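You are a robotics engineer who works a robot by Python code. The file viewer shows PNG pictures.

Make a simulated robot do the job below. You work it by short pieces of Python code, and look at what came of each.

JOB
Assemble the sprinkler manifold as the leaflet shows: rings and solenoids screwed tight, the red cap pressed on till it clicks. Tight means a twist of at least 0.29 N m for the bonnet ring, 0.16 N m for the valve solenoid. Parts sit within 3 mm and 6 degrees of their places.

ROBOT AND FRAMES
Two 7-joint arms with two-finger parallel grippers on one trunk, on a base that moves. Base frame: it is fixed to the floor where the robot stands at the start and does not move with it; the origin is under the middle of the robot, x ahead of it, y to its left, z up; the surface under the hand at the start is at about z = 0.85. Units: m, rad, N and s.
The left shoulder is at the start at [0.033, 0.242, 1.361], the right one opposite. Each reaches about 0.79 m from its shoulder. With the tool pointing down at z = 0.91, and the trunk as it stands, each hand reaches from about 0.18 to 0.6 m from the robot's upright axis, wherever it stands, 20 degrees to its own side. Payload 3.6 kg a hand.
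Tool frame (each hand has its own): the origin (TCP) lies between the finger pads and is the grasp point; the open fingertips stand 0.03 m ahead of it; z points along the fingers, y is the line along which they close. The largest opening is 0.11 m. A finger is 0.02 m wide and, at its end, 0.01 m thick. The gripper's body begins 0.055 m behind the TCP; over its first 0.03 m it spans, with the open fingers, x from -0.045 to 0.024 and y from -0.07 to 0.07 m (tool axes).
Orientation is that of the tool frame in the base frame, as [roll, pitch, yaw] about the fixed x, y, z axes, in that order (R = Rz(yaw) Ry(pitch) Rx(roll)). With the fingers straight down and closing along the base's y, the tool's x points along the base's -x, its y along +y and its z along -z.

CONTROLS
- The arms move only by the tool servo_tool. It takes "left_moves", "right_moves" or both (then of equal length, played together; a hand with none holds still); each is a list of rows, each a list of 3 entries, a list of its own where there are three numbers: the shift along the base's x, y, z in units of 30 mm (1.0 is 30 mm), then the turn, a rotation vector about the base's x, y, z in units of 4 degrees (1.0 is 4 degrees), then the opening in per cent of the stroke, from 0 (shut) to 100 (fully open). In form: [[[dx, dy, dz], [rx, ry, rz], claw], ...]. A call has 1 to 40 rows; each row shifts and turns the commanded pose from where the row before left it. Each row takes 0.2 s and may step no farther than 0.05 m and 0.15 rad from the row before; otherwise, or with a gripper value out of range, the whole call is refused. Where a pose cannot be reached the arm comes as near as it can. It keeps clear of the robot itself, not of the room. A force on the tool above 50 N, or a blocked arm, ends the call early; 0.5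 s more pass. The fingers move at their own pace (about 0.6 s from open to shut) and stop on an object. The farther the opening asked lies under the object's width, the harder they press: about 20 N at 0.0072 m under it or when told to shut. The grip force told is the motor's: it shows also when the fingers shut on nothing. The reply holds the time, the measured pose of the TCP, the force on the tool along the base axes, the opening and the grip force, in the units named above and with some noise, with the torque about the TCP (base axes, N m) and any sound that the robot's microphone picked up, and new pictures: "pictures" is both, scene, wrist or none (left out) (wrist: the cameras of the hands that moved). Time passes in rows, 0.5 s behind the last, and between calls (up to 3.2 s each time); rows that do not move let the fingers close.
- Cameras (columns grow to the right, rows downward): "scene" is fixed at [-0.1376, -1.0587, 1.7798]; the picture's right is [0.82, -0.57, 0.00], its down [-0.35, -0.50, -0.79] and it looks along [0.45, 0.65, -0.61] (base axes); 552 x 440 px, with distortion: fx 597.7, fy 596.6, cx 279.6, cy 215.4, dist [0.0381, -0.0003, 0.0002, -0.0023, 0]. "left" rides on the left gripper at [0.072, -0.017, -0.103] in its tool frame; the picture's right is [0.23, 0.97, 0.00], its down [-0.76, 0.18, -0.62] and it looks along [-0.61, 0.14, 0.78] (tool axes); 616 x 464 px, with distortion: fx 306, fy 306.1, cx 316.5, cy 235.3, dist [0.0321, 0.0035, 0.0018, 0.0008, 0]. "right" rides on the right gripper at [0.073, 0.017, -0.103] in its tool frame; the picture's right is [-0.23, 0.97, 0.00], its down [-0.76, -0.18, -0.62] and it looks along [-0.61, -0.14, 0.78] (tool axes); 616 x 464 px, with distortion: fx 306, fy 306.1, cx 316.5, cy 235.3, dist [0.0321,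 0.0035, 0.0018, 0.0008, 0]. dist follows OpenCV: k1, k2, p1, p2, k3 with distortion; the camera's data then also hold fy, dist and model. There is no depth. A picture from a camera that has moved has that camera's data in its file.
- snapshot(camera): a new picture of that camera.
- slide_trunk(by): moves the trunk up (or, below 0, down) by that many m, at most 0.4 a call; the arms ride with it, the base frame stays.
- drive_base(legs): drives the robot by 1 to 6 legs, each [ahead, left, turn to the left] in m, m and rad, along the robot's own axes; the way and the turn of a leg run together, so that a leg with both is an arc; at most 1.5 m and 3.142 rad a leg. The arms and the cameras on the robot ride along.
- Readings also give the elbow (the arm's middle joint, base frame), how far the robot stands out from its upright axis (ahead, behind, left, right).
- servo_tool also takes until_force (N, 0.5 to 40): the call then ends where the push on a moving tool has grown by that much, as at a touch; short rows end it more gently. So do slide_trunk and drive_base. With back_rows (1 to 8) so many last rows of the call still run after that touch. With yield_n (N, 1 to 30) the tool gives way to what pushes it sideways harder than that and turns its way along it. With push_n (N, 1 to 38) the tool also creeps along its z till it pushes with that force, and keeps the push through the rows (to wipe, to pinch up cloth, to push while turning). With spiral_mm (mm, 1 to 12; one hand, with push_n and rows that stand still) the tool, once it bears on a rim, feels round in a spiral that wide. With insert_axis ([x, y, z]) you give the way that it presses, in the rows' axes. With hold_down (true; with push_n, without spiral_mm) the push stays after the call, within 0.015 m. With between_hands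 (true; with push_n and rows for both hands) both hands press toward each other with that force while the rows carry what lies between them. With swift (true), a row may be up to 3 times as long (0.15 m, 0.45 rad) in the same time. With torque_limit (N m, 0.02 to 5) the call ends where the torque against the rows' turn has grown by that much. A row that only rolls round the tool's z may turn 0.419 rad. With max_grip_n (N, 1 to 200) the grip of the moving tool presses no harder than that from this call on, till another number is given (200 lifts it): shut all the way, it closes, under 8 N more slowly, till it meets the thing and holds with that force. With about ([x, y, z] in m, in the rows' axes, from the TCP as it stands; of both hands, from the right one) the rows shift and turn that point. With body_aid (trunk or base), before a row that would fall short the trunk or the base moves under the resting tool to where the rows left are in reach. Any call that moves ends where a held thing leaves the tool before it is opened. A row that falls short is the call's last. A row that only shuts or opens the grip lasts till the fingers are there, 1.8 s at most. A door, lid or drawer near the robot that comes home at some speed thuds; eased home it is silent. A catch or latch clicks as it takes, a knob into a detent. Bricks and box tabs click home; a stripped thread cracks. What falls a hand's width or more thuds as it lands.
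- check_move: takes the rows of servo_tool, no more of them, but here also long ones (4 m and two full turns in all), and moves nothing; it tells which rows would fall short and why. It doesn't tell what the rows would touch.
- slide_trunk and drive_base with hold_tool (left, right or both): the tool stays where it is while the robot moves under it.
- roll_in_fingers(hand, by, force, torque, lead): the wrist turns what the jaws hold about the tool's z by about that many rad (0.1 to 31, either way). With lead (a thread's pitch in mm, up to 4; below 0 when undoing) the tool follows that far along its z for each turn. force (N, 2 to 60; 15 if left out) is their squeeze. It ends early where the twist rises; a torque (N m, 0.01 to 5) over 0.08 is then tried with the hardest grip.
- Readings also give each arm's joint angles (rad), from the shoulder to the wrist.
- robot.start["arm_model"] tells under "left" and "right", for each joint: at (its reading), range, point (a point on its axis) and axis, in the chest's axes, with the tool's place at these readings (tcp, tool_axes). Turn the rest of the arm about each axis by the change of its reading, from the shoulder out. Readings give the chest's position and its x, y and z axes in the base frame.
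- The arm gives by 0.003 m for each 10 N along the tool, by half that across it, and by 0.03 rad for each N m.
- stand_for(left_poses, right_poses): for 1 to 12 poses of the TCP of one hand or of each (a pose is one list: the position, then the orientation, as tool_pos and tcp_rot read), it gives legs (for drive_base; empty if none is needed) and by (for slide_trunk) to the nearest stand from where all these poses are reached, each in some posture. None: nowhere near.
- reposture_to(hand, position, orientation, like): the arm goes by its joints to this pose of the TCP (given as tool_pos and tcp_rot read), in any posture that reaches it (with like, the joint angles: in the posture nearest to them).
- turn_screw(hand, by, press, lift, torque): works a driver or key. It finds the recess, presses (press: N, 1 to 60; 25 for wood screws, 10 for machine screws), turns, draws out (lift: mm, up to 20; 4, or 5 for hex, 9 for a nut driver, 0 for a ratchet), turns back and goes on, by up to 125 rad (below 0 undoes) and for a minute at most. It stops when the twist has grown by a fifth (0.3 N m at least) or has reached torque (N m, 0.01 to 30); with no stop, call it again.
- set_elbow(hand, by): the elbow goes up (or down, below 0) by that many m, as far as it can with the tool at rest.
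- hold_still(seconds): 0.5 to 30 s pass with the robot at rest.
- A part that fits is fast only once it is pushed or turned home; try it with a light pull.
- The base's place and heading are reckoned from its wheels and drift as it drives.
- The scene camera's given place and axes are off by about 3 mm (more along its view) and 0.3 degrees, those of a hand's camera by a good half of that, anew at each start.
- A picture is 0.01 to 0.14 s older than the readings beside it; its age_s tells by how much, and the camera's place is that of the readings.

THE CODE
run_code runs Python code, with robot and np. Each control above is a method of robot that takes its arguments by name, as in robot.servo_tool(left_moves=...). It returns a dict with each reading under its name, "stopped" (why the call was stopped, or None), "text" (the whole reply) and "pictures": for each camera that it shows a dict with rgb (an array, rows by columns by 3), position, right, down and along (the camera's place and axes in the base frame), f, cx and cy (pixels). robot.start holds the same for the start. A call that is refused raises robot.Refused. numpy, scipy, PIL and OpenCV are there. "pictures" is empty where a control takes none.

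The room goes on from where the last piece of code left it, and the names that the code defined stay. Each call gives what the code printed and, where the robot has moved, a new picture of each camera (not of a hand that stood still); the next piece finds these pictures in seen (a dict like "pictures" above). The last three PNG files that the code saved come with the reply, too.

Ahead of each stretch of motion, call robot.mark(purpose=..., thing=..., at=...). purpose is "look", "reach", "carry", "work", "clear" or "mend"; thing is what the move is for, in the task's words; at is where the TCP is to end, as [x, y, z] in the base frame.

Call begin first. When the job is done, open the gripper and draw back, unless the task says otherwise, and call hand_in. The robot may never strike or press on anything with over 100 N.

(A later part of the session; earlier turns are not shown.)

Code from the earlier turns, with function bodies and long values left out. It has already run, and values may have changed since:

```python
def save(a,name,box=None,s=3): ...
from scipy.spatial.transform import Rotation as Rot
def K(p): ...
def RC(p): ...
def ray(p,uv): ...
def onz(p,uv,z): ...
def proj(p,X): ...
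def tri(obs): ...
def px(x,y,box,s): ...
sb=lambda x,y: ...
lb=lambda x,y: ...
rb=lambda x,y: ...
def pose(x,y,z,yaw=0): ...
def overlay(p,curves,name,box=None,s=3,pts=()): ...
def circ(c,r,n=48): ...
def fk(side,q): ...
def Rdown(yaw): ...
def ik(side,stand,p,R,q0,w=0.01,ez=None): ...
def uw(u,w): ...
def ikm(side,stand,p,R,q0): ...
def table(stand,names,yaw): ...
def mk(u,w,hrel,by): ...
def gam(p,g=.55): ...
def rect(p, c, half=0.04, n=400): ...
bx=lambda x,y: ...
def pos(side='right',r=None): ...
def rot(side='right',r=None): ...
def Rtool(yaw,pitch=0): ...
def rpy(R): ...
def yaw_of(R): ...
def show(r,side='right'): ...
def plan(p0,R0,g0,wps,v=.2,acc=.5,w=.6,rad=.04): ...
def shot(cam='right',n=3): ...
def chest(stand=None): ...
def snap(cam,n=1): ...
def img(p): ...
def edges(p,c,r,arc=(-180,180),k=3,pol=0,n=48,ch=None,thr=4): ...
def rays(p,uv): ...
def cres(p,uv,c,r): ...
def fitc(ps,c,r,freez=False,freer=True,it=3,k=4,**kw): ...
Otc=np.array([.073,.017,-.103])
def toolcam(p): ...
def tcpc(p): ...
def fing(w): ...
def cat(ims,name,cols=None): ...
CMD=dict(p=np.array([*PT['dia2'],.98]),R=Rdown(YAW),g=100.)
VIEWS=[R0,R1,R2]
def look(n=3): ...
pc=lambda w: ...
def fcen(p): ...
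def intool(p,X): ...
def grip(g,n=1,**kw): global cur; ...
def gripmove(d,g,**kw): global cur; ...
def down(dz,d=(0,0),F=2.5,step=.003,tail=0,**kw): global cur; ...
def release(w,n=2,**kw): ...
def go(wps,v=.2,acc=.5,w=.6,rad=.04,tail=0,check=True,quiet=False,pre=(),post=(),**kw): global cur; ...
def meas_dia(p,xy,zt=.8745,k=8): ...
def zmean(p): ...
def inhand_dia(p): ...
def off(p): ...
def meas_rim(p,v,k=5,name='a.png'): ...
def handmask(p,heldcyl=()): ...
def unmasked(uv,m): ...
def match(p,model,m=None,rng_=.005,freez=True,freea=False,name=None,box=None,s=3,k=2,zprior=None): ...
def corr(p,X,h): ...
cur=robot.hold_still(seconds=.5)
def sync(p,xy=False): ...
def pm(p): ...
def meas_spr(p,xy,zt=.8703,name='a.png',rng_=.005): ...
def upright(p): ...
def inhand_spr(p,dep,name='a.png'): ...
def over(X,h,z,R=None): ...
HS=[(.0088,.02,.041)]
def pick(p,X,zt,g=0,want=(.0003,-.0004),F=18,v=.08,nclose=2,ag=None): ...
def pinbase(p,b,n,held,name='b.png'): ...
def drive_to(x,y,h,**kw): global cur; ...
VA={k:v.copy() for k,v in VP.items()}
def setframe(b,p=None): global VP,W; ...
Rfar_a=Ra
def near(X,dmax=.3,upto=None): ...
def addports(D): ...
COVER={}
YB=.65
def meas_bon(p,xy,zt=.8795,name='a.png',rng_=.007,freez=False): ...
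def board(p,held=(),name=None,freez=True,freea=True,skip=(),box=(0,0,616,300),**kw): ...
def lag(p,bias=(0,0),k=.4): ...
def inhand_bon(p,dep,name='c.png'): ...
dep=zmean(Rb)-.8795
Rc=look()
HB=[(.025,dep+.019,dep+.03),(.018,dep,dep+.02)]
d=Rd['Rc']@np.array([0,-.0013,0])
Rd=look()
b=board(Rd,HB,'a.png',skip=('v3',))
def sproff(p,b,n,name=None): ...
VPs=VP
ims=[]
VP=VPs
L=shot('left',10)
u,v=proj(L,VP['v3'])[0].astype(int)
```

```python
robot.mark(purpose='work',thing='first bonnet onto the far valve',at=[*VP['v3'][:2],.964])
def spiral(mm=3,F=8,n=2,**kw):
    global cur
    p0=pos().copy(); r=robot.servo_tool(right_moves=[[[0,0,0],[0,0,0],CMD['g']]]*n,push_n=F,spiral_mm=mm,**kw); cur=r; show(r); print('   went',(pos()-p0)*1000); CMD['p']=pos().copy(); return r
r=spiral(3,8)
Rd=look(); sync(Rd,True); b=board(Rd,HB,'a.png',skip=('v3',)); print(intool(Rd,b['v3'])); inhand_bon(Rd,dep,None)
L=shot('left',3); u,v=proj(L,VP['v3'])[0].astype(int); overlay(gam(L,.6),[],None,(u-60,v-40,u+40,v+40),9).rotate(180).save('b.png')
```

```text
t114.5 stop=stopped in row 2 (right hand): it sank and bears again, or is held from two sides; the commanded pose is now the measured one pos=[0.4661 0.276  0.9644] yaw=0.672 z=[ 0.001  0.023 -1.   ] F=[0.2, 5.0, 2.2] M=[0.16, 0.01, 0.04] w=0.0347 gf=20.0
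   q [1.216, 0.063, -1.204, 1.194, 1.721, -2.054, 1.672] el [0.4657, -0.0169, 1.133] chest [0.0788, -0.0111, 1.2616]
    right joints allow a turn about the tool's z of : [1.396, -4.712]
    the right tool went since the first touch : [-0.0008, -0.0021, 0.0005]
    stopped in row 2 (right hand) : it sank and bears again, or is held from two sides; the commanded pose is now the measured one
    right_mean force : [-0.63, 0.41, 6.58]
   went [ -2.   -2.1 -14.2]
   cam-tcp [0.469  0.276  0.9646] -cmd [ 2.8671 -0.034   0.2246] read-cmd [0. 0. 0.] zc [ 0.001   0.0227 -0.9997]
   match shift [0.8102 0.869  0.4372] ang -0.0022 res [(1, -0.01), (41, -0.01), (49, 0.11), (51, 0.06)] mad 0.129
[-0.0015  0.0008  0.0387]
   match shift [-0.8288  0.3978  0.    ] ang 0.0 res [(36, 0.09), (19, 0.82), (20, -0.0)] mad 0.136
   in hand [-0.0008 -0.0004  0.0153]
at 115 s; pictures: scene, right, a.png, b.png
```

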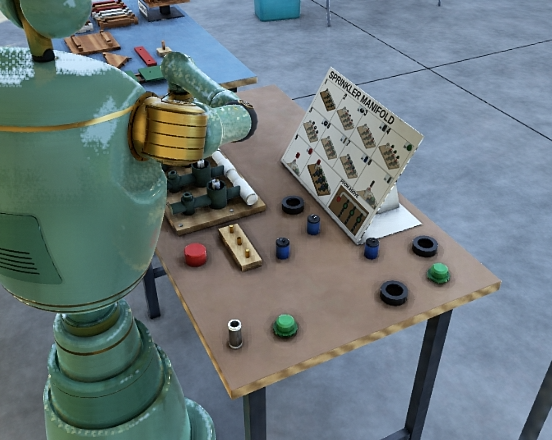

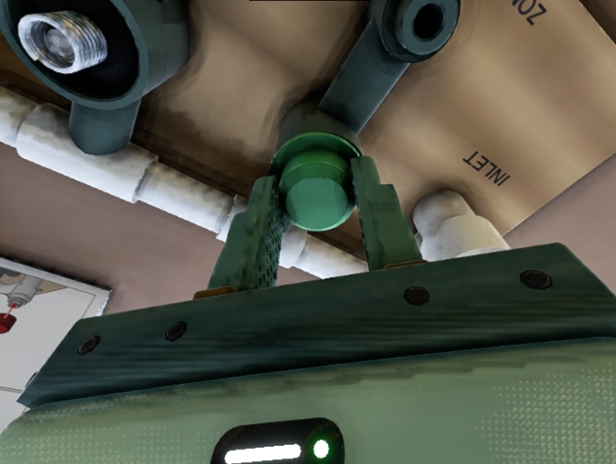

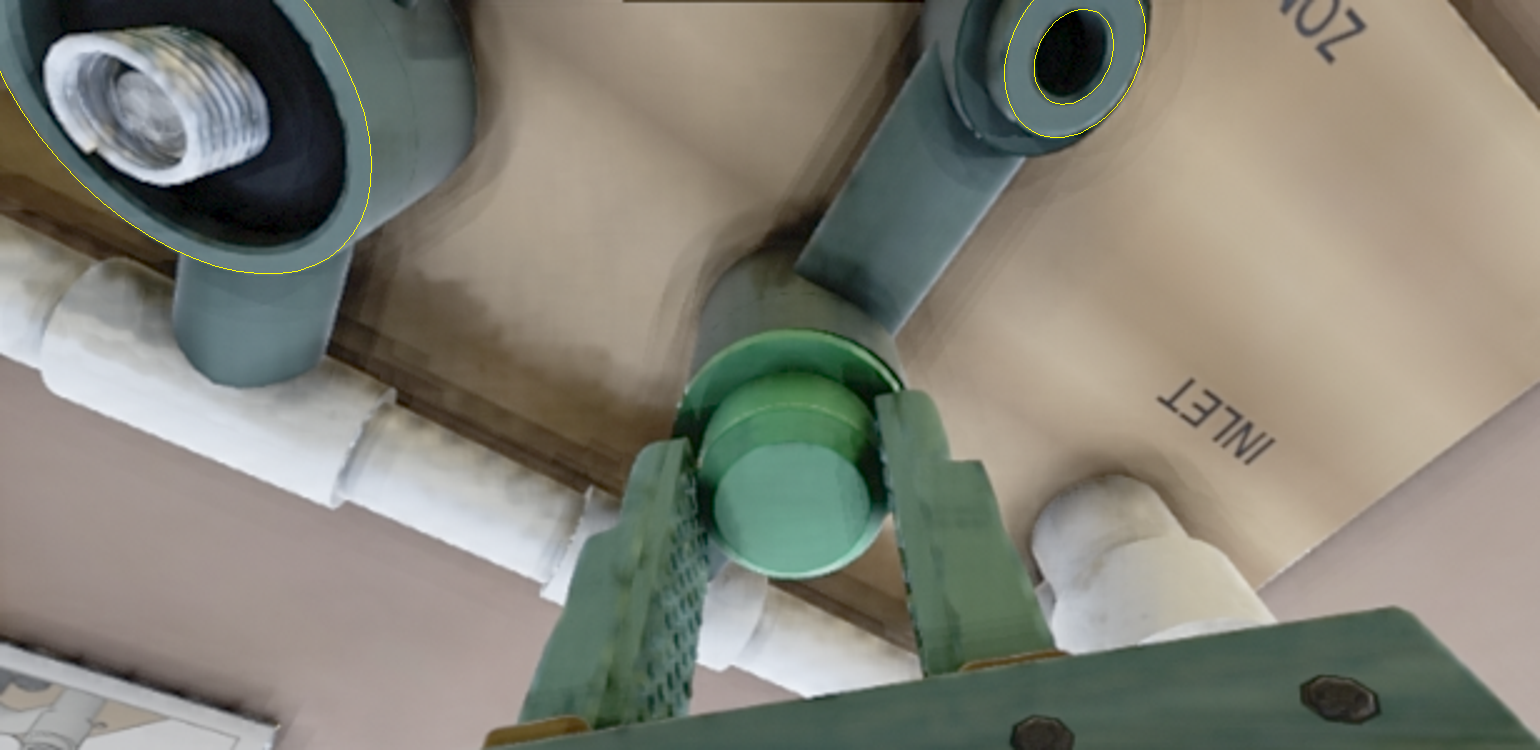

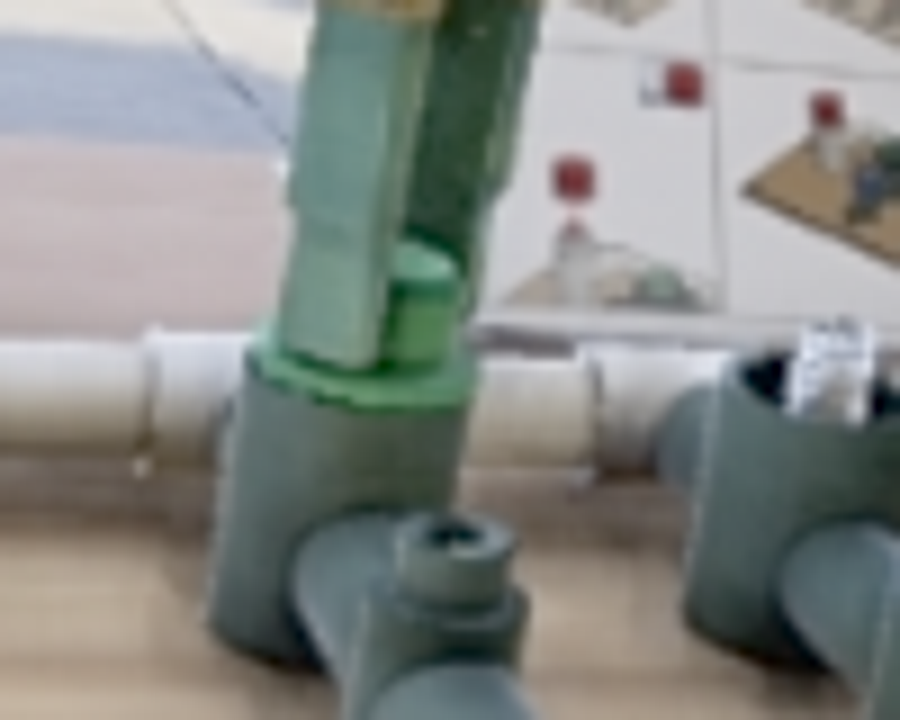

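```python
COVER['v3']='bon'; CMD['R']=rot()
c,r_,e,E=fitc([pm(Rfar_a)],onz(Rfar_a,(216,28),.8795),.0139,arc=(-120,120),pol=0,k=8); print(c,r_,e)
B3=np.array([c[0],c[1],.8795]); print(W([.7225,-.4465,.8795]))
assert np.linalg.norm(B3-W([.7225,-.4465,.8795]))<.012
robot.mark(purpose='clear',thing='first bonnet',at=list(CMD['p']+[0,0,.03]))
grip(pc(.048),1)
robot.mark(purpose='reach',thing='second bonnet',at=[B3[0],B3[1],.893])
P=CMD['p']; T=np.array([B3[0],B3[1],.932])
go([(P+[0,0,.045],Rdown(YB),pc(.05)),([.53,-.10,1.0],Rdown(.35),pc(.052)),([.62,-.39,.985],Rdown(0),None),(T+[0,0,.035],Rdown(-.1),None),(T,None,None)],v=.25,rad=.05,tail=1)
Ra=look(); sync(Ra); cb=meas_bon(Ra,B3[:2])
L=shot('left',3); u,v=proj(L,VP['v2'])[0].astype(int); overlay(gam(L,.6),[],None,(u-70,v-40,u+80,v+40),7).rotate(180).save('b.png')
```

```text
[ 0.726  -0.4428  0.8795] 0.015475239554188995 0.1487961618832478
[ 0.7259 -0.4403  0.8795]
t115.5 stop=None pos=[0.4678 0.2772 0.9638] yaw=0.672 z=[-0.     0.021 -1.   ] F=[-0.9, -0.4, 0.2] M=[-0.04, -0.01, 0.02] w=0.0479 gf=0.1
   q [1.218, 0.059, -1.204, 1.19, 1.723, -2.056, 1.674] el [0.465, -0.0165, 1.1378] chest [0.0789, -0.0112, 1.2617]
    right joints allow a turn about the tool's z of : [1.396, -4.712]
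    right_mean force : [-0.09, 0.48, -0.21]
t120.1 stop=None pos=[ 0.7263 -0.4415  0.9343] yaw=-0.095 z=[-0.    -0.012 -1.   ] F=[0.1, -0.4, -0.3] M=[0.02, 0.01, 0.03] w=0.0508 gf=0.0
   q [0.822, 1.489, -1.189, 0.932, 2.185, -1.388, 0.517] el [0.4591, -0.4184, 1.2256] chest [0.0786, -0.0119, 1.2623]
    right joints allow a turn about the tool's z of : [2.443, -3.491]
   cam-tcp [ 0.7271 -0.4429  0.9336] -cmd [ 1.1004 -0.0919  1.6174] read-cmd [0.2786 1.2809 2.3   ] zc [-0.0002 -0.0094 -1.    ]
   match shift [0.6446 0.2208 0.    ] ang 0.0 res [(40, 0.37), (28, 0.34), (28, -0.03)] mad 0.324
   bonnet [ 0.7267 -0.4426  0.8795] tool [0.0005 0.0008 0.0541]
at 120 s; pictures: scene, right, a.png, b.png
```

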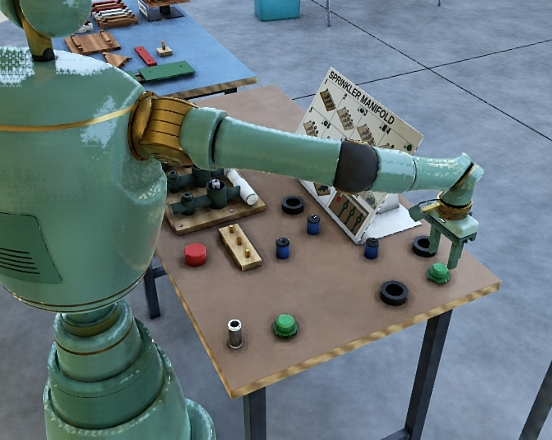

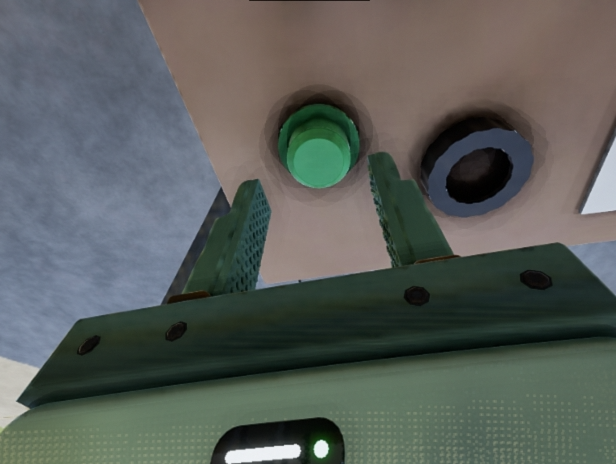

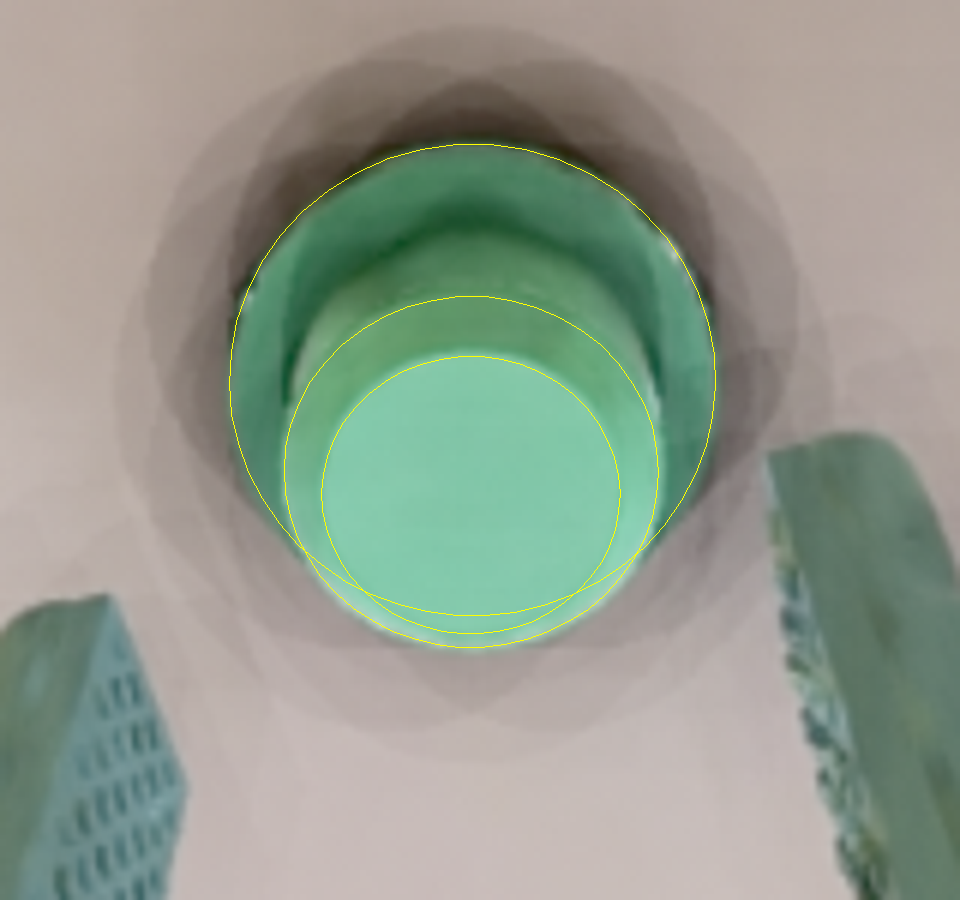

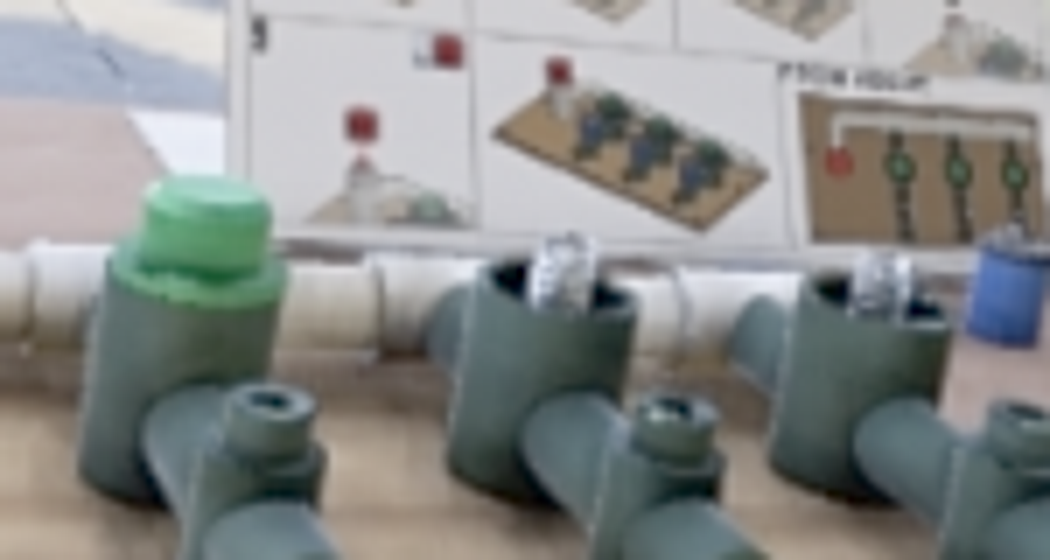

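```python
def syncR(p): CMD['R']=Rot.from_matrix([p['Rc'],p['R']]).mean().as_matrix()
def pick(p,X,zt,g=0,want=(.0003,-.0004),F=18,v=.08,nclose=2,ag=None,R=None):
    X=np.array(X,float); dzc=p['tc'][2]-zmean(p); Rn=p['Rc'] if R is None else R
    o=intool(p,X); k=1-dzc/(o[2]-Otc[2]); o[:2]=Otc[:2]+(o[:2]-Otc[:2])*k; o[2]-=dzc
    axis=p['Rc']@o; dep=zt-X[2]; d=axis-Rn@np.array([want[0],want[1],dep]); d[2]=zt-zmean(p); d[:2]+=lag(p)
    print('   shift',d*1000); P=CMD['p']+d
    return go([(P+[0,0,min(.02,-d[2]*.6)],R,ag),(P,None,None)],v=v,acc=.25,rad=.008,tail=1,post=[[[0,0,0],[0,0,0],g]]*nclose,max_grip_n=F)
syncR(Ra); pick(Ra,cb,.8935,F=20,R=Rdown(-.1))
Rb=look(); sync(Rb,True); Rbon3=Rb; dep=zmean(Rb)-.8795; h=inhand_bon(Rb,dep)
assert 0.031<cur['right_grip_width']<0.038
robot.mark(purpose='carry',thing='second bonnet onto the middle valve',at=[*VP['v2'][:2],.964])
so=np.array([.0007,-.0008,0])
P=CMD['p']; T=over(VP['v2']+so*.7,h,.985,Rdown(YB))
go([(P+[0,0,.06],None,0),([.62,-.39,.985],Rdown(0),0),([.54,-.10,1.01],Rdown(.4),0),(T+[0,0,.03],Rdown(YB),0),(T,None,0)],v=.25,rad=.04,tail=1)
Rc=look(); sync(Rc); HB=[(.025,dep+.019,dep+.03),(.018,dep,dep+.02)]
b=board(Rc,HB,'a.png',rng_=.005); print(intool(Rc,b['v2'])); h=inhand_bon(Rc,dep,None); so1,_=sproff(Rc,b,'v1')
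```

```text
shift [  0.3117   0.8652 -40.4587]
t122.3 stop=None pos=[ 0.7267 -0.4423  0.8921] yaw=-0.106 z=[-0.004  0.001 -1.   ] F=[0.3, -0.5, -0.7] M=[-0.02, 0.03, 0.01] w=0.0353 gf=19.9
   q [0.766, 1.389, -1.196, 0.794, 2.211, -1.314, 0.422] el [0.4682, -0.3979, 1.2038] chest [0.0787, -0.0118, 1.2623]
    right joints allow a turn about the tool's z of : [2.618, -3.491]
    right_mean force : [-0.07, -0.16, 0.17]
   cam-tcp [ 0.7283 -0.4431  0.8923] -cmd [ 1.9554 -1.1688 -1.1758] read-cmd [ 0.3669 -0.3843 -1.4   ] zc [-0.0018  0.0021 -1.    ]
   match shift [0.2846 0.3004 0.    ] ang 0.0 res [(36, 0.0), (18, -0.5), (18, -0.05)] mad 0.089
   in hand [ 0.0003 -0.0003  0.0127]
t126.8 stop=None pos=[0.4536 0.1688 0.9857] yaw=0.643 z=[-0.003  0.001 -1.   ] F=[0.5, -0.4, -0.4] M=[0.0, 0.01, 0.02] w=0.0353 gf=20.1
   q [1.162, 0.387, -1.213, 1.74, 1.934, -2.234, 2.014] el [0.5096, -0.1096, 1.1274] chest [0.0788, -0.0127, 1.2613]
    right joints allow a turn about the tool's z of : [1.047, -5.236]
   cam-tcp [0.4547 0.1705 0.9847] -cmd [-0.1639  2.2882 -0.2534] read-cmd [-1.2191  0.5422  0.7   ] zc [-0.0008  0.0002 -1.    ]
   match shift [ 0.3878  1.3743 -0.3915] ang -0.0005 res [(1, 0.2), (46, -0.05), (29, 0.05), (42, 0.18), (43, -0.04), (72, 0.07), (72, 0.07)] mad 0.243
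[ 0.0004 -0.0007  0.0596]
   match shift [0.4153 0.3192 0.    ] ang 0.0 res [(37, -0.09), (19, -0.5), (20, 0.07)] mad 0.135
   in hand [ 0.0004 -0.0003  0.0127]
   match shift [ 0.1479 -0.4081  0.    ] ang 0.0 res [(44, 0.0), (32, 0.09), (23, -0.2)] mad 0.097
   spring v1 [ 0.1479 -0.4081  0.    ]
at 127 s; pictures: scene, right, c.png, a.png
```

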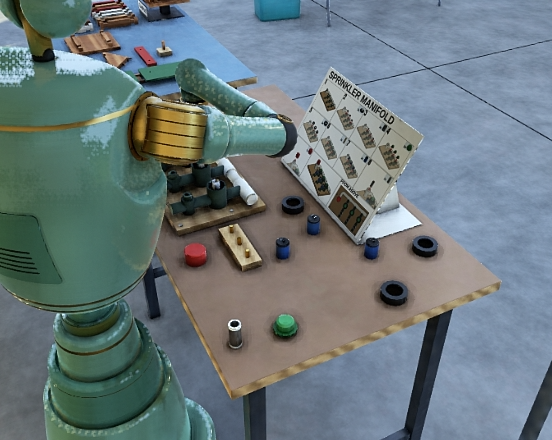

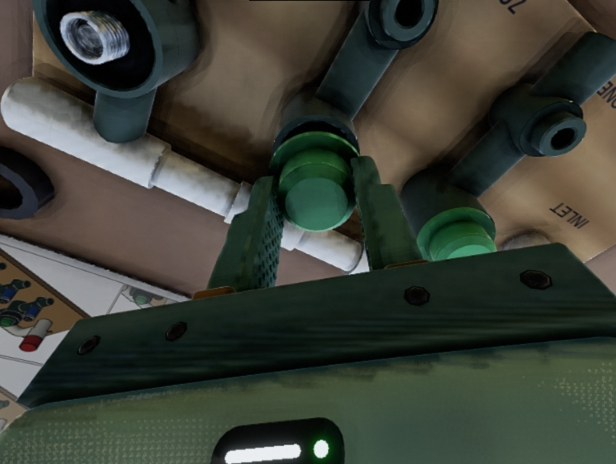

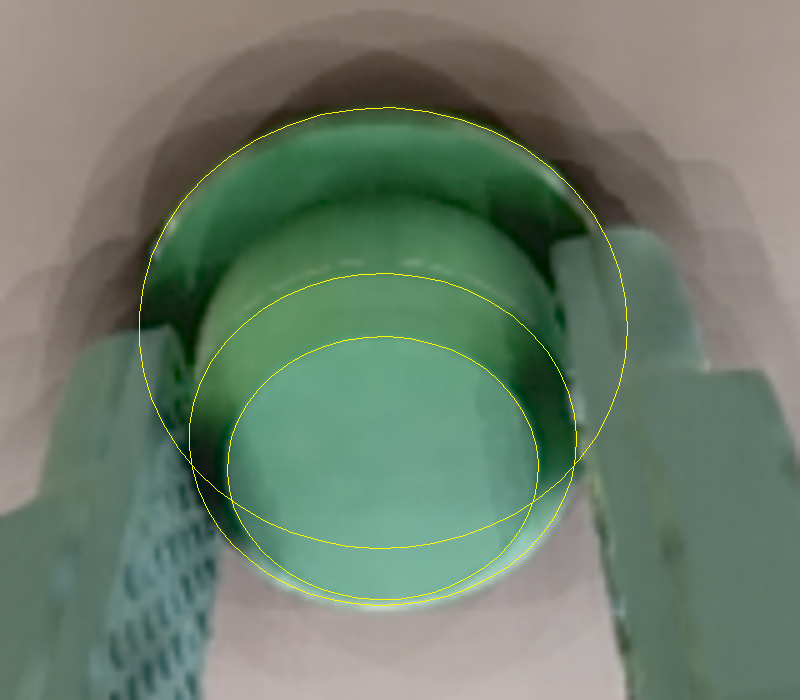

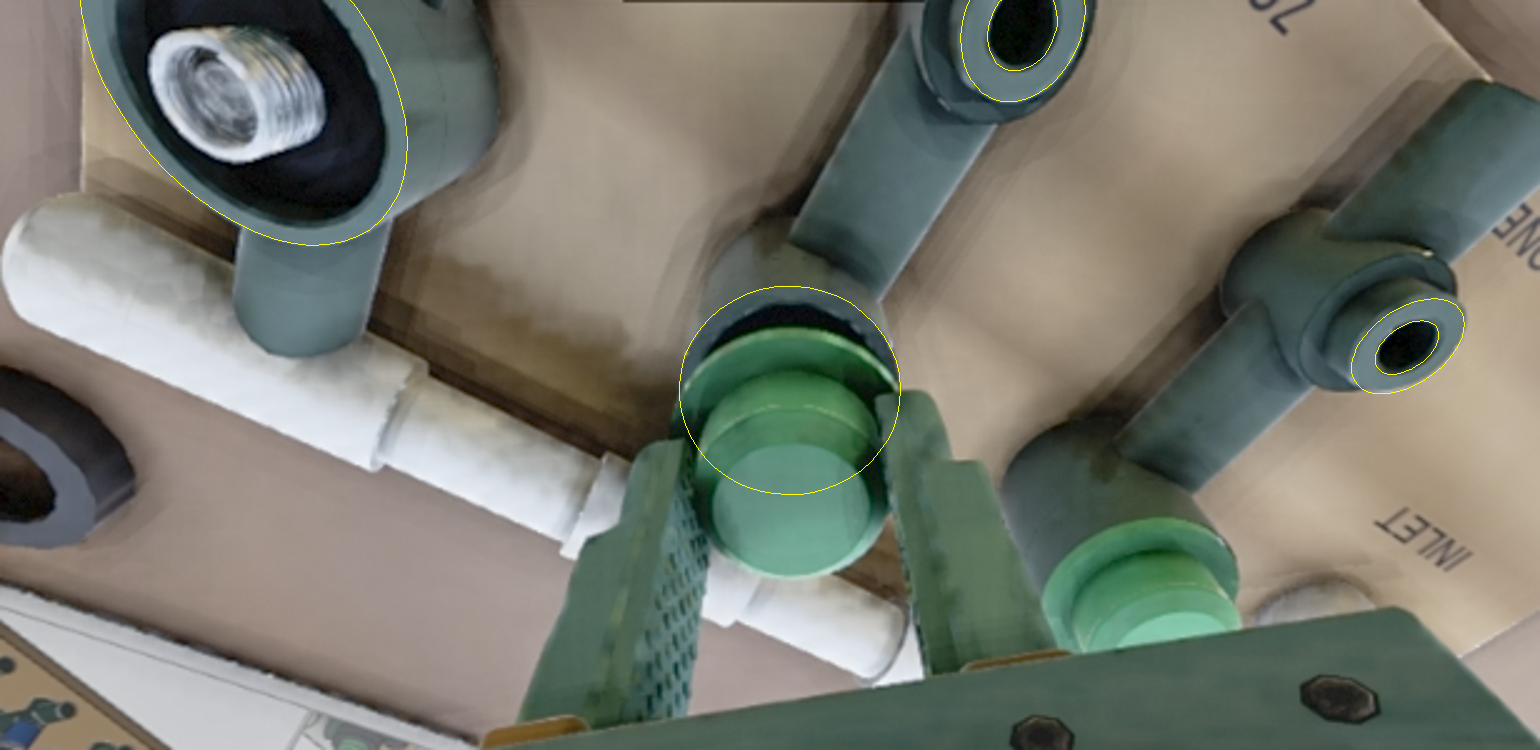

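```python
down(.028,corr(Rc,b['v2']+so*.7,(-.0001,-.0003))+lag(Rc),F=11,step=.0028)
Rd=look(); sync(Rd); b=board(Rd,HB,'a.png',skip=('v2',)); print(intool(Rd,b['v2'])); inhand_bon(Rd,dep,None)
L=shot('left',3); u,v=proj(L,VP['v2'])[0].astype(int); overlay(gam(L,.6),[],None,(u-70,v-40,u+80,v+40),7).rotate(180).save('b.png')
```

```text
corr [ 0.2971 -1.1548]
t129.6 stop=stopped in row 10 (right hand): the force on the tool changed by as much as was asked; the commanded pose now lies on the row's line, as far along as the tool got pos=[0.4534 0.1688 0.9623] yaw=0.643 z=[ 0.001  0.003 -1.   ] F=[1.4, 2.7, 1.9] M=[0.04, 0.0, 0.05] w=0.0353 gf=20.1
   q [1.107, 0.387, -1.21, 1.724, 1.848, -2.189, 1.96] el [0.5051, -0.1146, 1.1118] chest [0.0786, -0.0123, 1.2613]
    right joints allow a turn about the tool's z of : [1.047, -5.236]
    stopped in row 10 (right hand) : the force on the tool changed by as much as was asked; the commanded pose now lies on the row's line, as far along as the tool got
   went [ -0.2   0.  -23.4]
   cam-tcp [0.4537 0.1688 0.9618] -cmd [-1.1288  1.1536  0.0054] read-cmd [-1.4396  1.1309  0.4767] zc [-0.0014  0.004  -1.    ]
   match shift [-0.733   0.7258 -0.0476] ang -0.0011 res [(39, -0.04), (44, 0.01), (42, 0.14), (50, -0.07), (64, 0.17)] mad 0.253
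[-0.      0.0002  0.0364]
   match shift [0.2413 0.3074 0.    ] ang 0.0 res [(36, 0.04), (18, 0.48), (18, 0.08)] mad 0.1
   in hand [ 0.0002 -0.0003  0.0127]
at 130 s; pictures: scene, right, a.png, b.png
```

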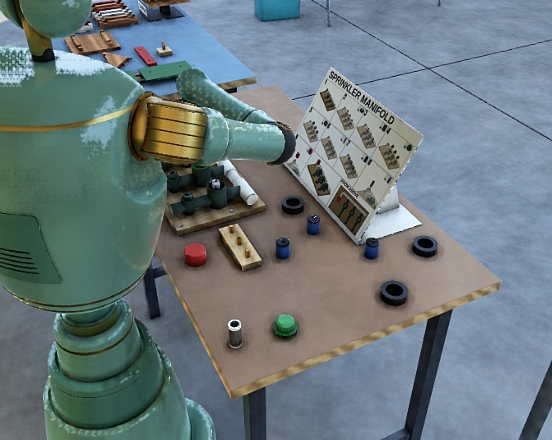

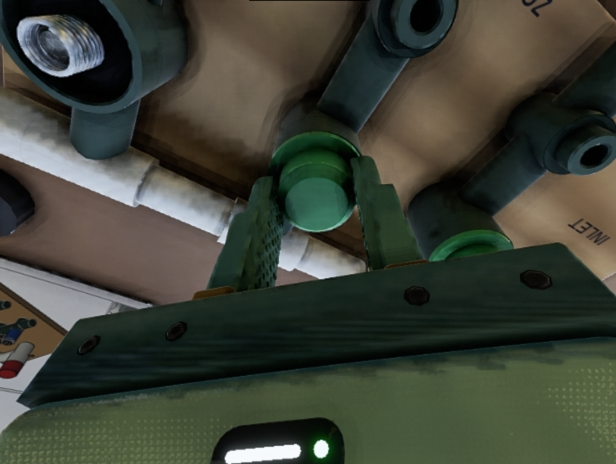

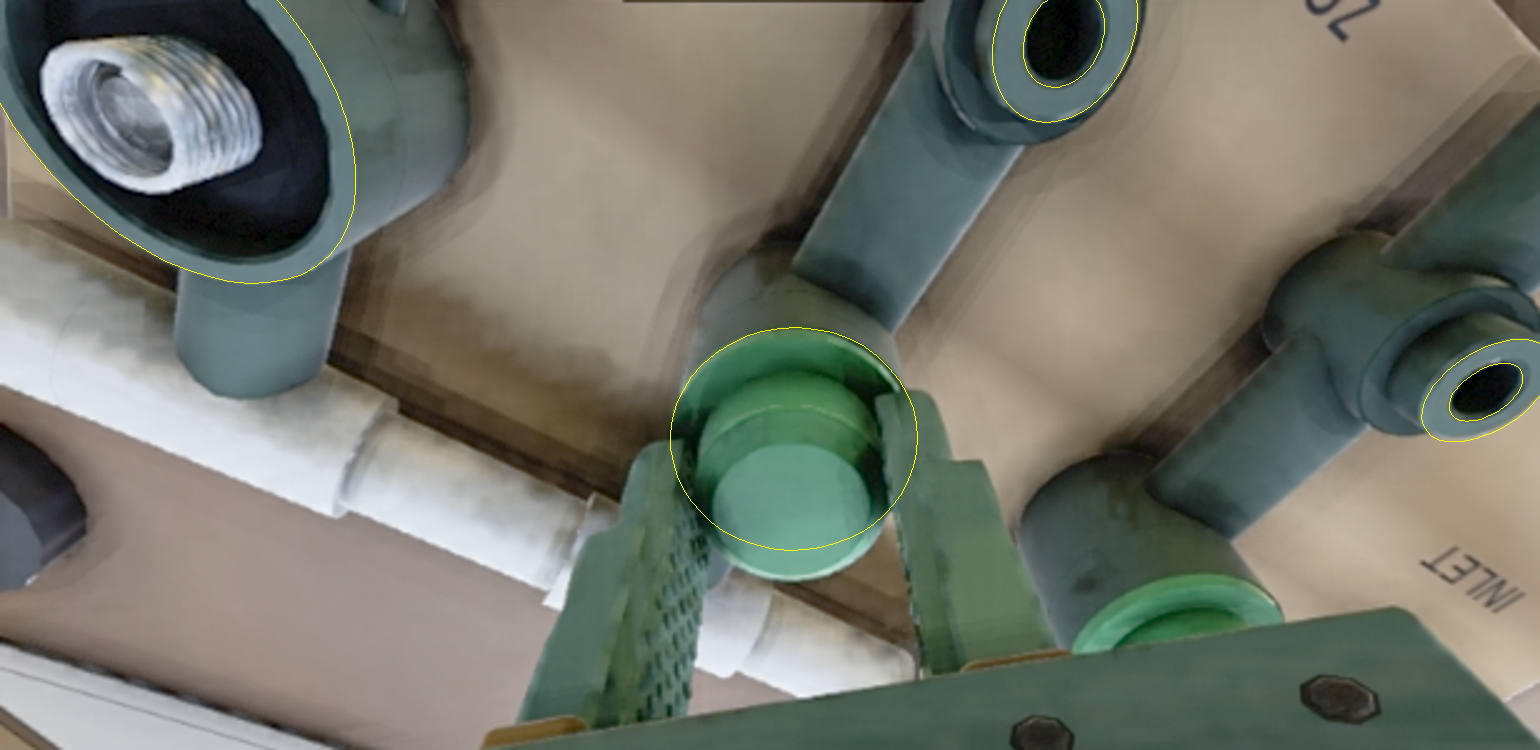

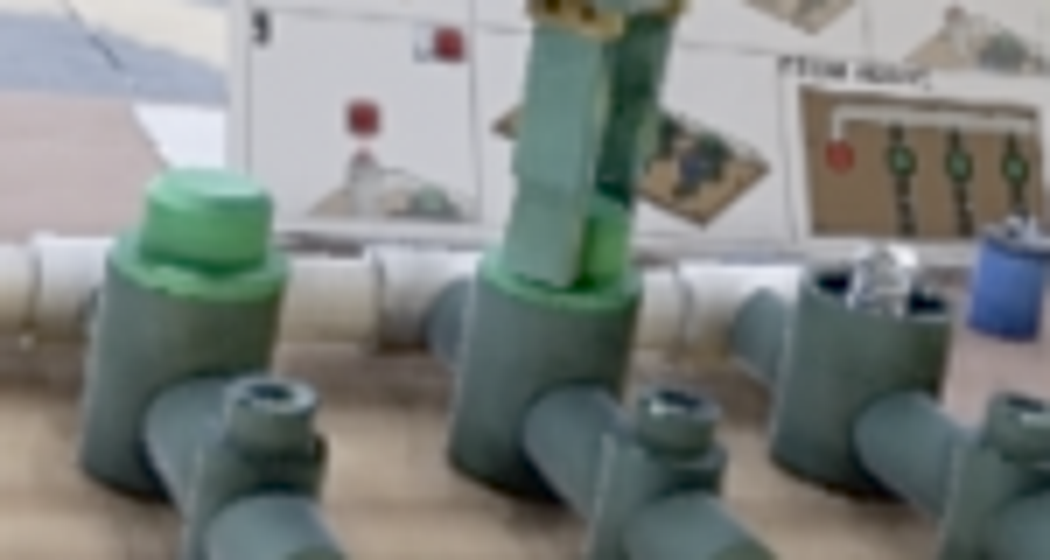

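```python
COVER['v2']='bon'
B2=W([.3475,-.383,.8795]); print(B2)
P=CMD['p']; T1=over(VP['v1'],[0,0],.985)
for yaw in (.3,0,-.3,-.6):
    T=np.array([B2[0],B2[1],.925])
    w1=[(P+[0,0,.045],None,None),([.53,-.10,.995],Rdown(.35),None),([.50,-.33,.95],Rdown(yaw),None),(T+[.04,0,.005],None,None),(T,None,None),(T-[0,0,.032],None,None)]
    rows=plan(P,CMD['R'],40,w1,v=.24,acc=2)
    w2=[(T-[0,0,.005],None,None),([.50,-.33,.94],None,None),([.53,-.10,1.0],Rdown(.4),None),(T1+[0,0,.02],Rdown(YB),None),(T1-[0,0,.022],None,None)]
    rows2=plan(T-[0,0,.032],Rdown(yaw),40,w2,v=.24,acc=2)
    print(yaw,len(rows),len(rows2),robot.check_move(right_moves=rows+rows2)['text'])
```

```text
[ 0.3504 -0.3797  0.8795]
0.3 16 14 every row is in reach
0 16 14 every row is in reach
-0.3 17 15 every row is in reach
-0.6 19 18 every row is in reach
at 130 s; pictures: scene
```

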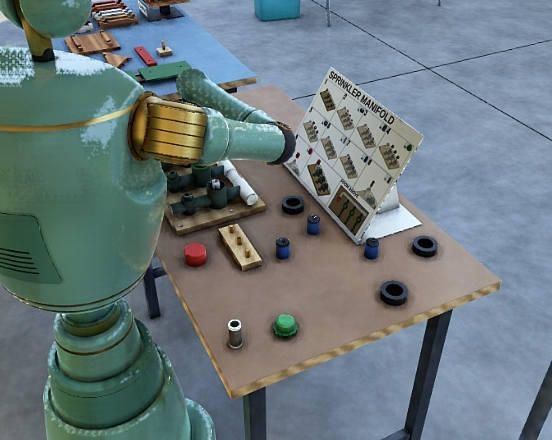

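```python
robot.mark(purpose='clear',thing='second bonnet',at=list(CMD['p']+[0,0,.03]))
grip(pc(.048),1)
robot.mark(purpose='reach',thing='third bonnet',at=[B2[0],B2[1],.893])
P=CMD['p']; T=np.array([B2[0],B2[1],.925]); yaw=0.
go([(P+[0,0,.045],None,pc(.05)),([.53,-.10,.995],Rdown(.35),pc(.052)),([.49,-.33,.955],Rdown(yaw),None),(T+[.04,0.006,.007],None,None),(T,None,None)],v=.2,acc=.35,rad=.06,tail=2)
Ra=look(); sync(Ra); cb=meas_bon(Ra,B2[:2])
```

```text
t130.1 stop=None pos=[0.4531 0.1676 0.9612] yaw=0.643 z=[ 0.001  0.003 -1.   ] F=[-0.2, 0.3, -0.3] M=[-0.01, 0.01, -0.01] w=0.0482 gf=0.0
   q [1.105, 0.391, -1.211, 1.73, 1.848, -2.189, 1.963] el [0.5051, -0.1146, 1.1107] chest [0.0787, -0.0127, 1.2613]
    right joints allow a turn about the tool's z of : [1.047, -5.236]
    right_mean force : [-0.03, 0.77, 0.28]
t134.8 stop=None pos=[ 0.3484 -0.3788  0.9238] yaw=-0.007 z=[-0.002  0.001 -1.   ] F=[0.5, 1.1, 0.4] M=[0.0, -0.01, -0.04] w=0.0511 gf=0.1
   q [0.848, 2.253, -2.084, 2.45, 0.901, -0.571, 1.337] el [0.2869, -0.4799, 1.3789] chest [0.0788, -0.0129, 1.2608]
    right joints allow a turn about the tool's z of : [1.92, -6.283]
    right_mean force : [-0.45, -0.05, 0.41]
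   cam-tcp [ 0.3492 -0.3799  0.925 ] -cmd [-1.2186 -0.2018  0.0093] read-cmd [-1.9839  0.9261 -1.2   ] zc [-0.0008  0.0021 -1.    ]
   match shift [ 0.4655 -0.5335  0.    ] ang 0.0 res [(42, 0.67), (28, 0.19), (28, 0.26)] mad 0.344
   bonnet [ 0.3508 -0.3803  0.8795] tool [-0.0017 -0.0004  0.0455]
at 135 s; pictures: scene, right, a.png
```

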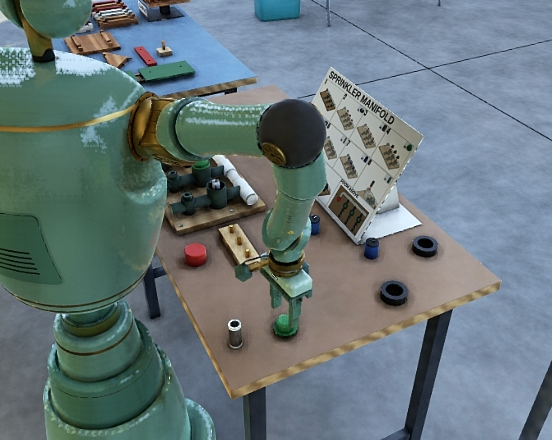

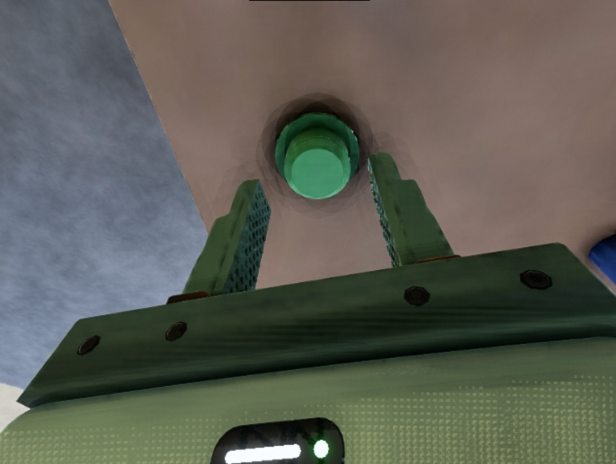

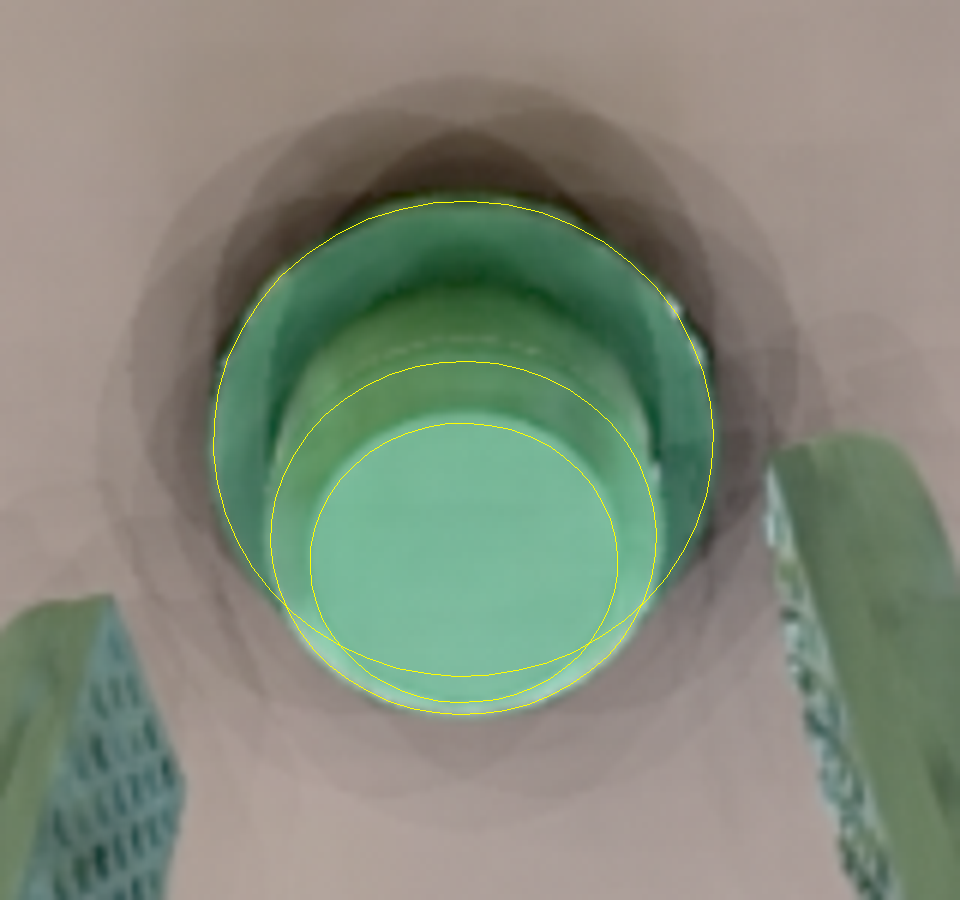

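```python
pick(Ra,cb,.894,F=20,want=(-.0002,-.0004))
Rb=look(); sync(Rb,True); dep=zmean(Rb)-.8795; h=inhand_bon(Rb,dep)
assert 0.031<cur['right_grip_width']<0.038
robot.mark(purpose='carry',thing='third bonnet onto the near valve',at=[*VP['v1'][:2],.964])
P=CMD['p']; T=over(VP['v1'],h,.985,Rdown(YB))
go([(P+[0,0,.028],None,0),([.49,-.33,.958],None,0),([.53,-.10,1.005],Rdown(.4),0),(T+[0,0,.03],Rdown(YB),0),(T,None,0)],v=.2,acc=.35,rad=.05,tail=1)
Rc=look(); sync(Rc); HB=[(.025,dep+.019,dep+.03),(.018,dep,dep+.02)]
b=board(Rc,HB,'a.png',rng_=.005); print(intool(Rc,b['v1'])); h=inhand_bon(Rc,dep,None)
```

```text
shift [  0.5524   0.2545 -30.4046]
t136.7 stop=None pos=[ 0.3504 -0.3791  0.8938] yaw=-0.007 z=[-0.002 -0.002 -1.   ] F=[-0.1, -0.6, -0.2] M=[-0.02, 0.01, 0.03] w=0.0353 gf=20.6
   q [0.965, 2.164, -2.21, 2.381, 0.81, -0.6, 1.424] el [0.2959, -0.4865, 1.3479] chest [0.0787, -0.0129, 1.2608]
    right joints allow a turn about the tool's z of : [1.92, -6.283]
    right_mean force : [-0.05, 0.01, 0.45]
   cam-tcp [ 0.3502 -0.3793  0.8947] -cmd [-0.7434  0.1949  0.6586] read-cmd [-0.5363  0.3716 -0.2   ] zc [-0.0031  0.0008 -1.    ]
   match shift [-0.5452  0.3767  0.    ] ang 0.0 res [(37, 0.05), (18, 0.55), (19, 0.0)] mad 0.099
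   in hand [-0.0005 -0.0004  0.0147]
t141.1 stop=None pos=[0.4385 0.0593 0.9855] yaw=0.648 z=[-0.004 -0.003 -1.   ] F=[-0.3, -0.5, -0.3] M=[0.02, -0.04, -0.01] w=0.0353 gf=20.0
   q [1.031, 0.702, -1.155, 2.159, 1.991, -2.271, 2.122] el [0.5191, -0.2137, 1.1212] chest [0.0787, -0.0128, 1.2616]
    right joints allow a turn about the tool's z of : [1.047, -5.411]
   cam-tcp [0.4395 0.0595 0.9853] -cmd [0.2341 0.2891 0.2915] read-cmd [-0.7784  0.0397  0.5   ] zc [-0.0032 -0.003  -1.    ]
   match shift [ 0.6942  1.0968 -0.9486] ang 0.0008 res [(1, -0.16), (23, 0.1), (46, 0.0), (55, 0.08), (71, -0.06), (70, 0.02)] mad 0.252
[-0.0017 -0.      0.0607]
   match shift [-0.4602  0.3281  0.    ] ang 0.0 res [(35, -0.08), (19, -0.5), (20, 0.04)] mad 0.116
   in hand [-0.0005 -0.0003  0.0147]
at 141 s; pictures: scene, right, c.png, a.png
```

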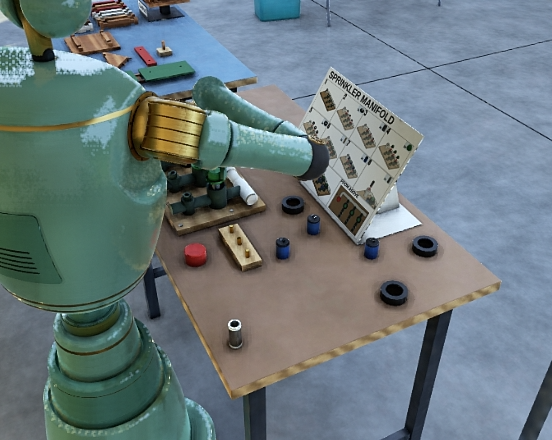

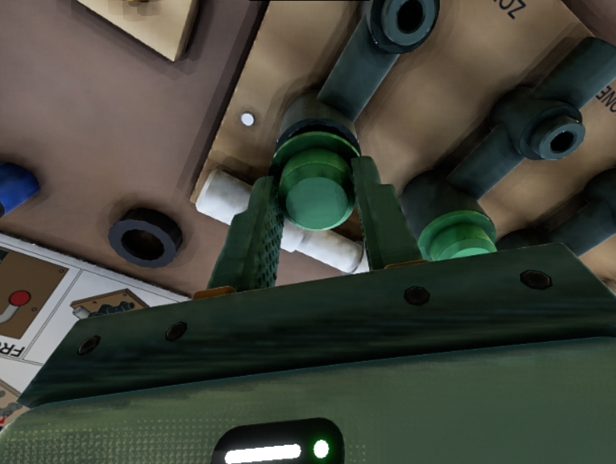

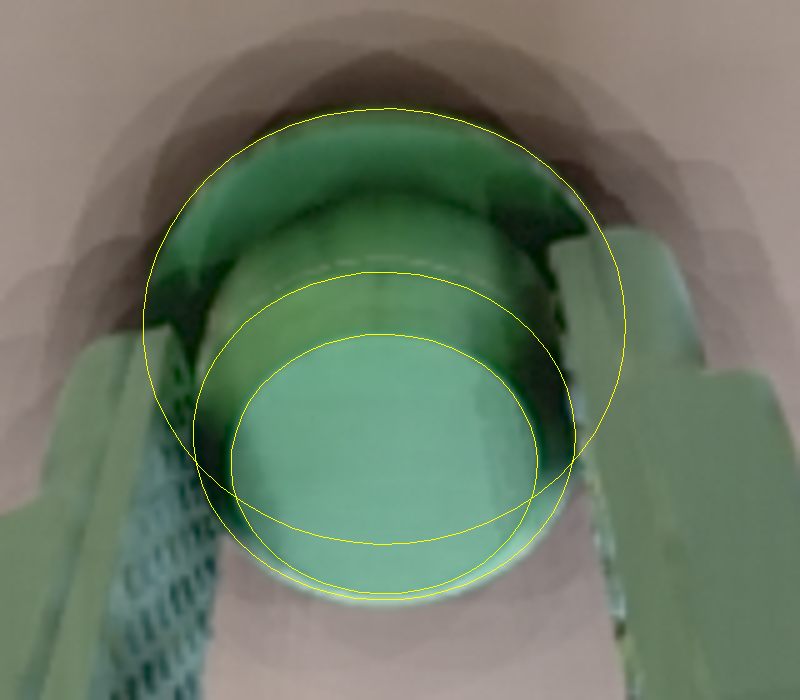

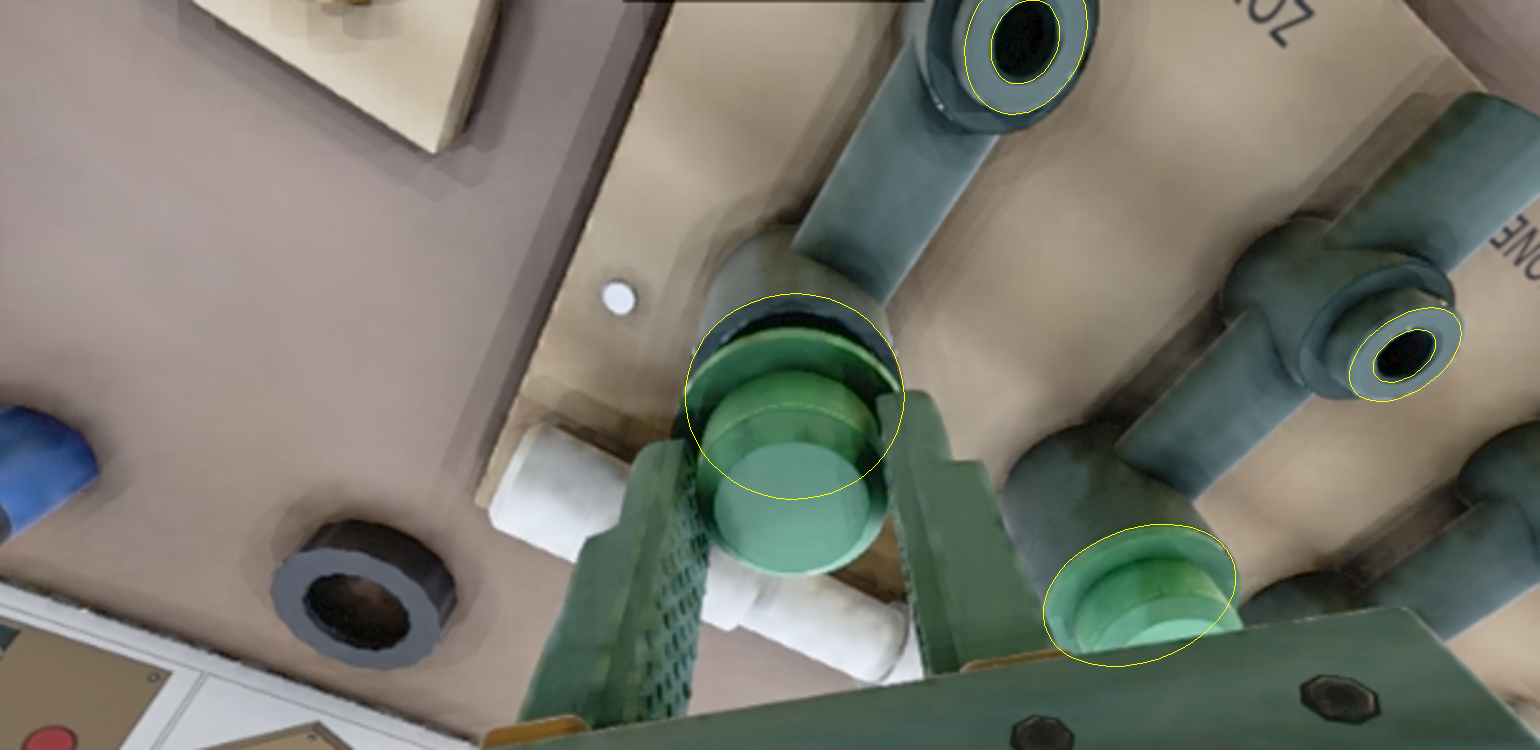

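```python
down(.027,corr(Rc,b['v1'],(-.0005,-.0003))+lag(Rc),F=11,step=.0028)
Rd=look(); sync(Rd); b=board(Rd,HB,'a.png',skip=('v1',)); print(intool(Rd,b['v1'])); inhand_bon(Rd,dep,None)
L=shot('left',3); u,v=proj(L,VP['v2'])[0].astype(int); overlay(gam(L,.6),[],None,(u-80,v-40,u+70,v+40),7).rotate(180).save('b.png')
```

```text
corr [0.8204 0.9455]
t143.8 stop=stopped in row 10 (right hand): the force on the tool changed by as much as was asked; the commanded pose now lies on the row's line, as far along as the tool got pos=[0.4406 0.0605 0.9634] yaw=0.648 z=[-0.002 -0.002 -1.   ] F=[-0.2, -1.2, 1.5] M=[-0.02, -0.03, 0.05] w=0.0353 gf=19.7
   q [0.97, 0.691, -1.152, 2.128, 1.901, -2.236, 2.065] el [0.5103, -0.2185, 1.1035] chest [0.0784, -0.0129, 1.2616]
    right joints allow a turn about the tool's z of : [1.047, -5.236]
    stopped in row 10 (right hand) : the force on the tool changed by as much as was asked; the commanded pose now lies on the row's line, as far along as the tool got
   went [  2.1   1.2 -22.1]
   cam-tcp [0.4413 0.0611 0.9638] -cmd [1.2934 0.8126 0.4751] read-cmd [0.61   0.2284 0.1043] zc [-0.0033 -0.     -1.    ]
   match shift [ 1.5901  1.6764 -0.5906] ang 0.0011 res [(1, -0.06), (45, -0.12), (50, 0.06), (59, -0.02), (72, 0.08)] mad 0.245
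[-0.0003 -0.0004  0.0389]
   match shift [-0.5819  0.3187  0.    ] ang 0.0 res [(35, 0.01), (18, 0.62), (17, 0.1)] mad 0.139
   in hand [-0.0006 -0.0003  0.0147]
at 144 s; pictures: scene, right, a.png, b.png
```

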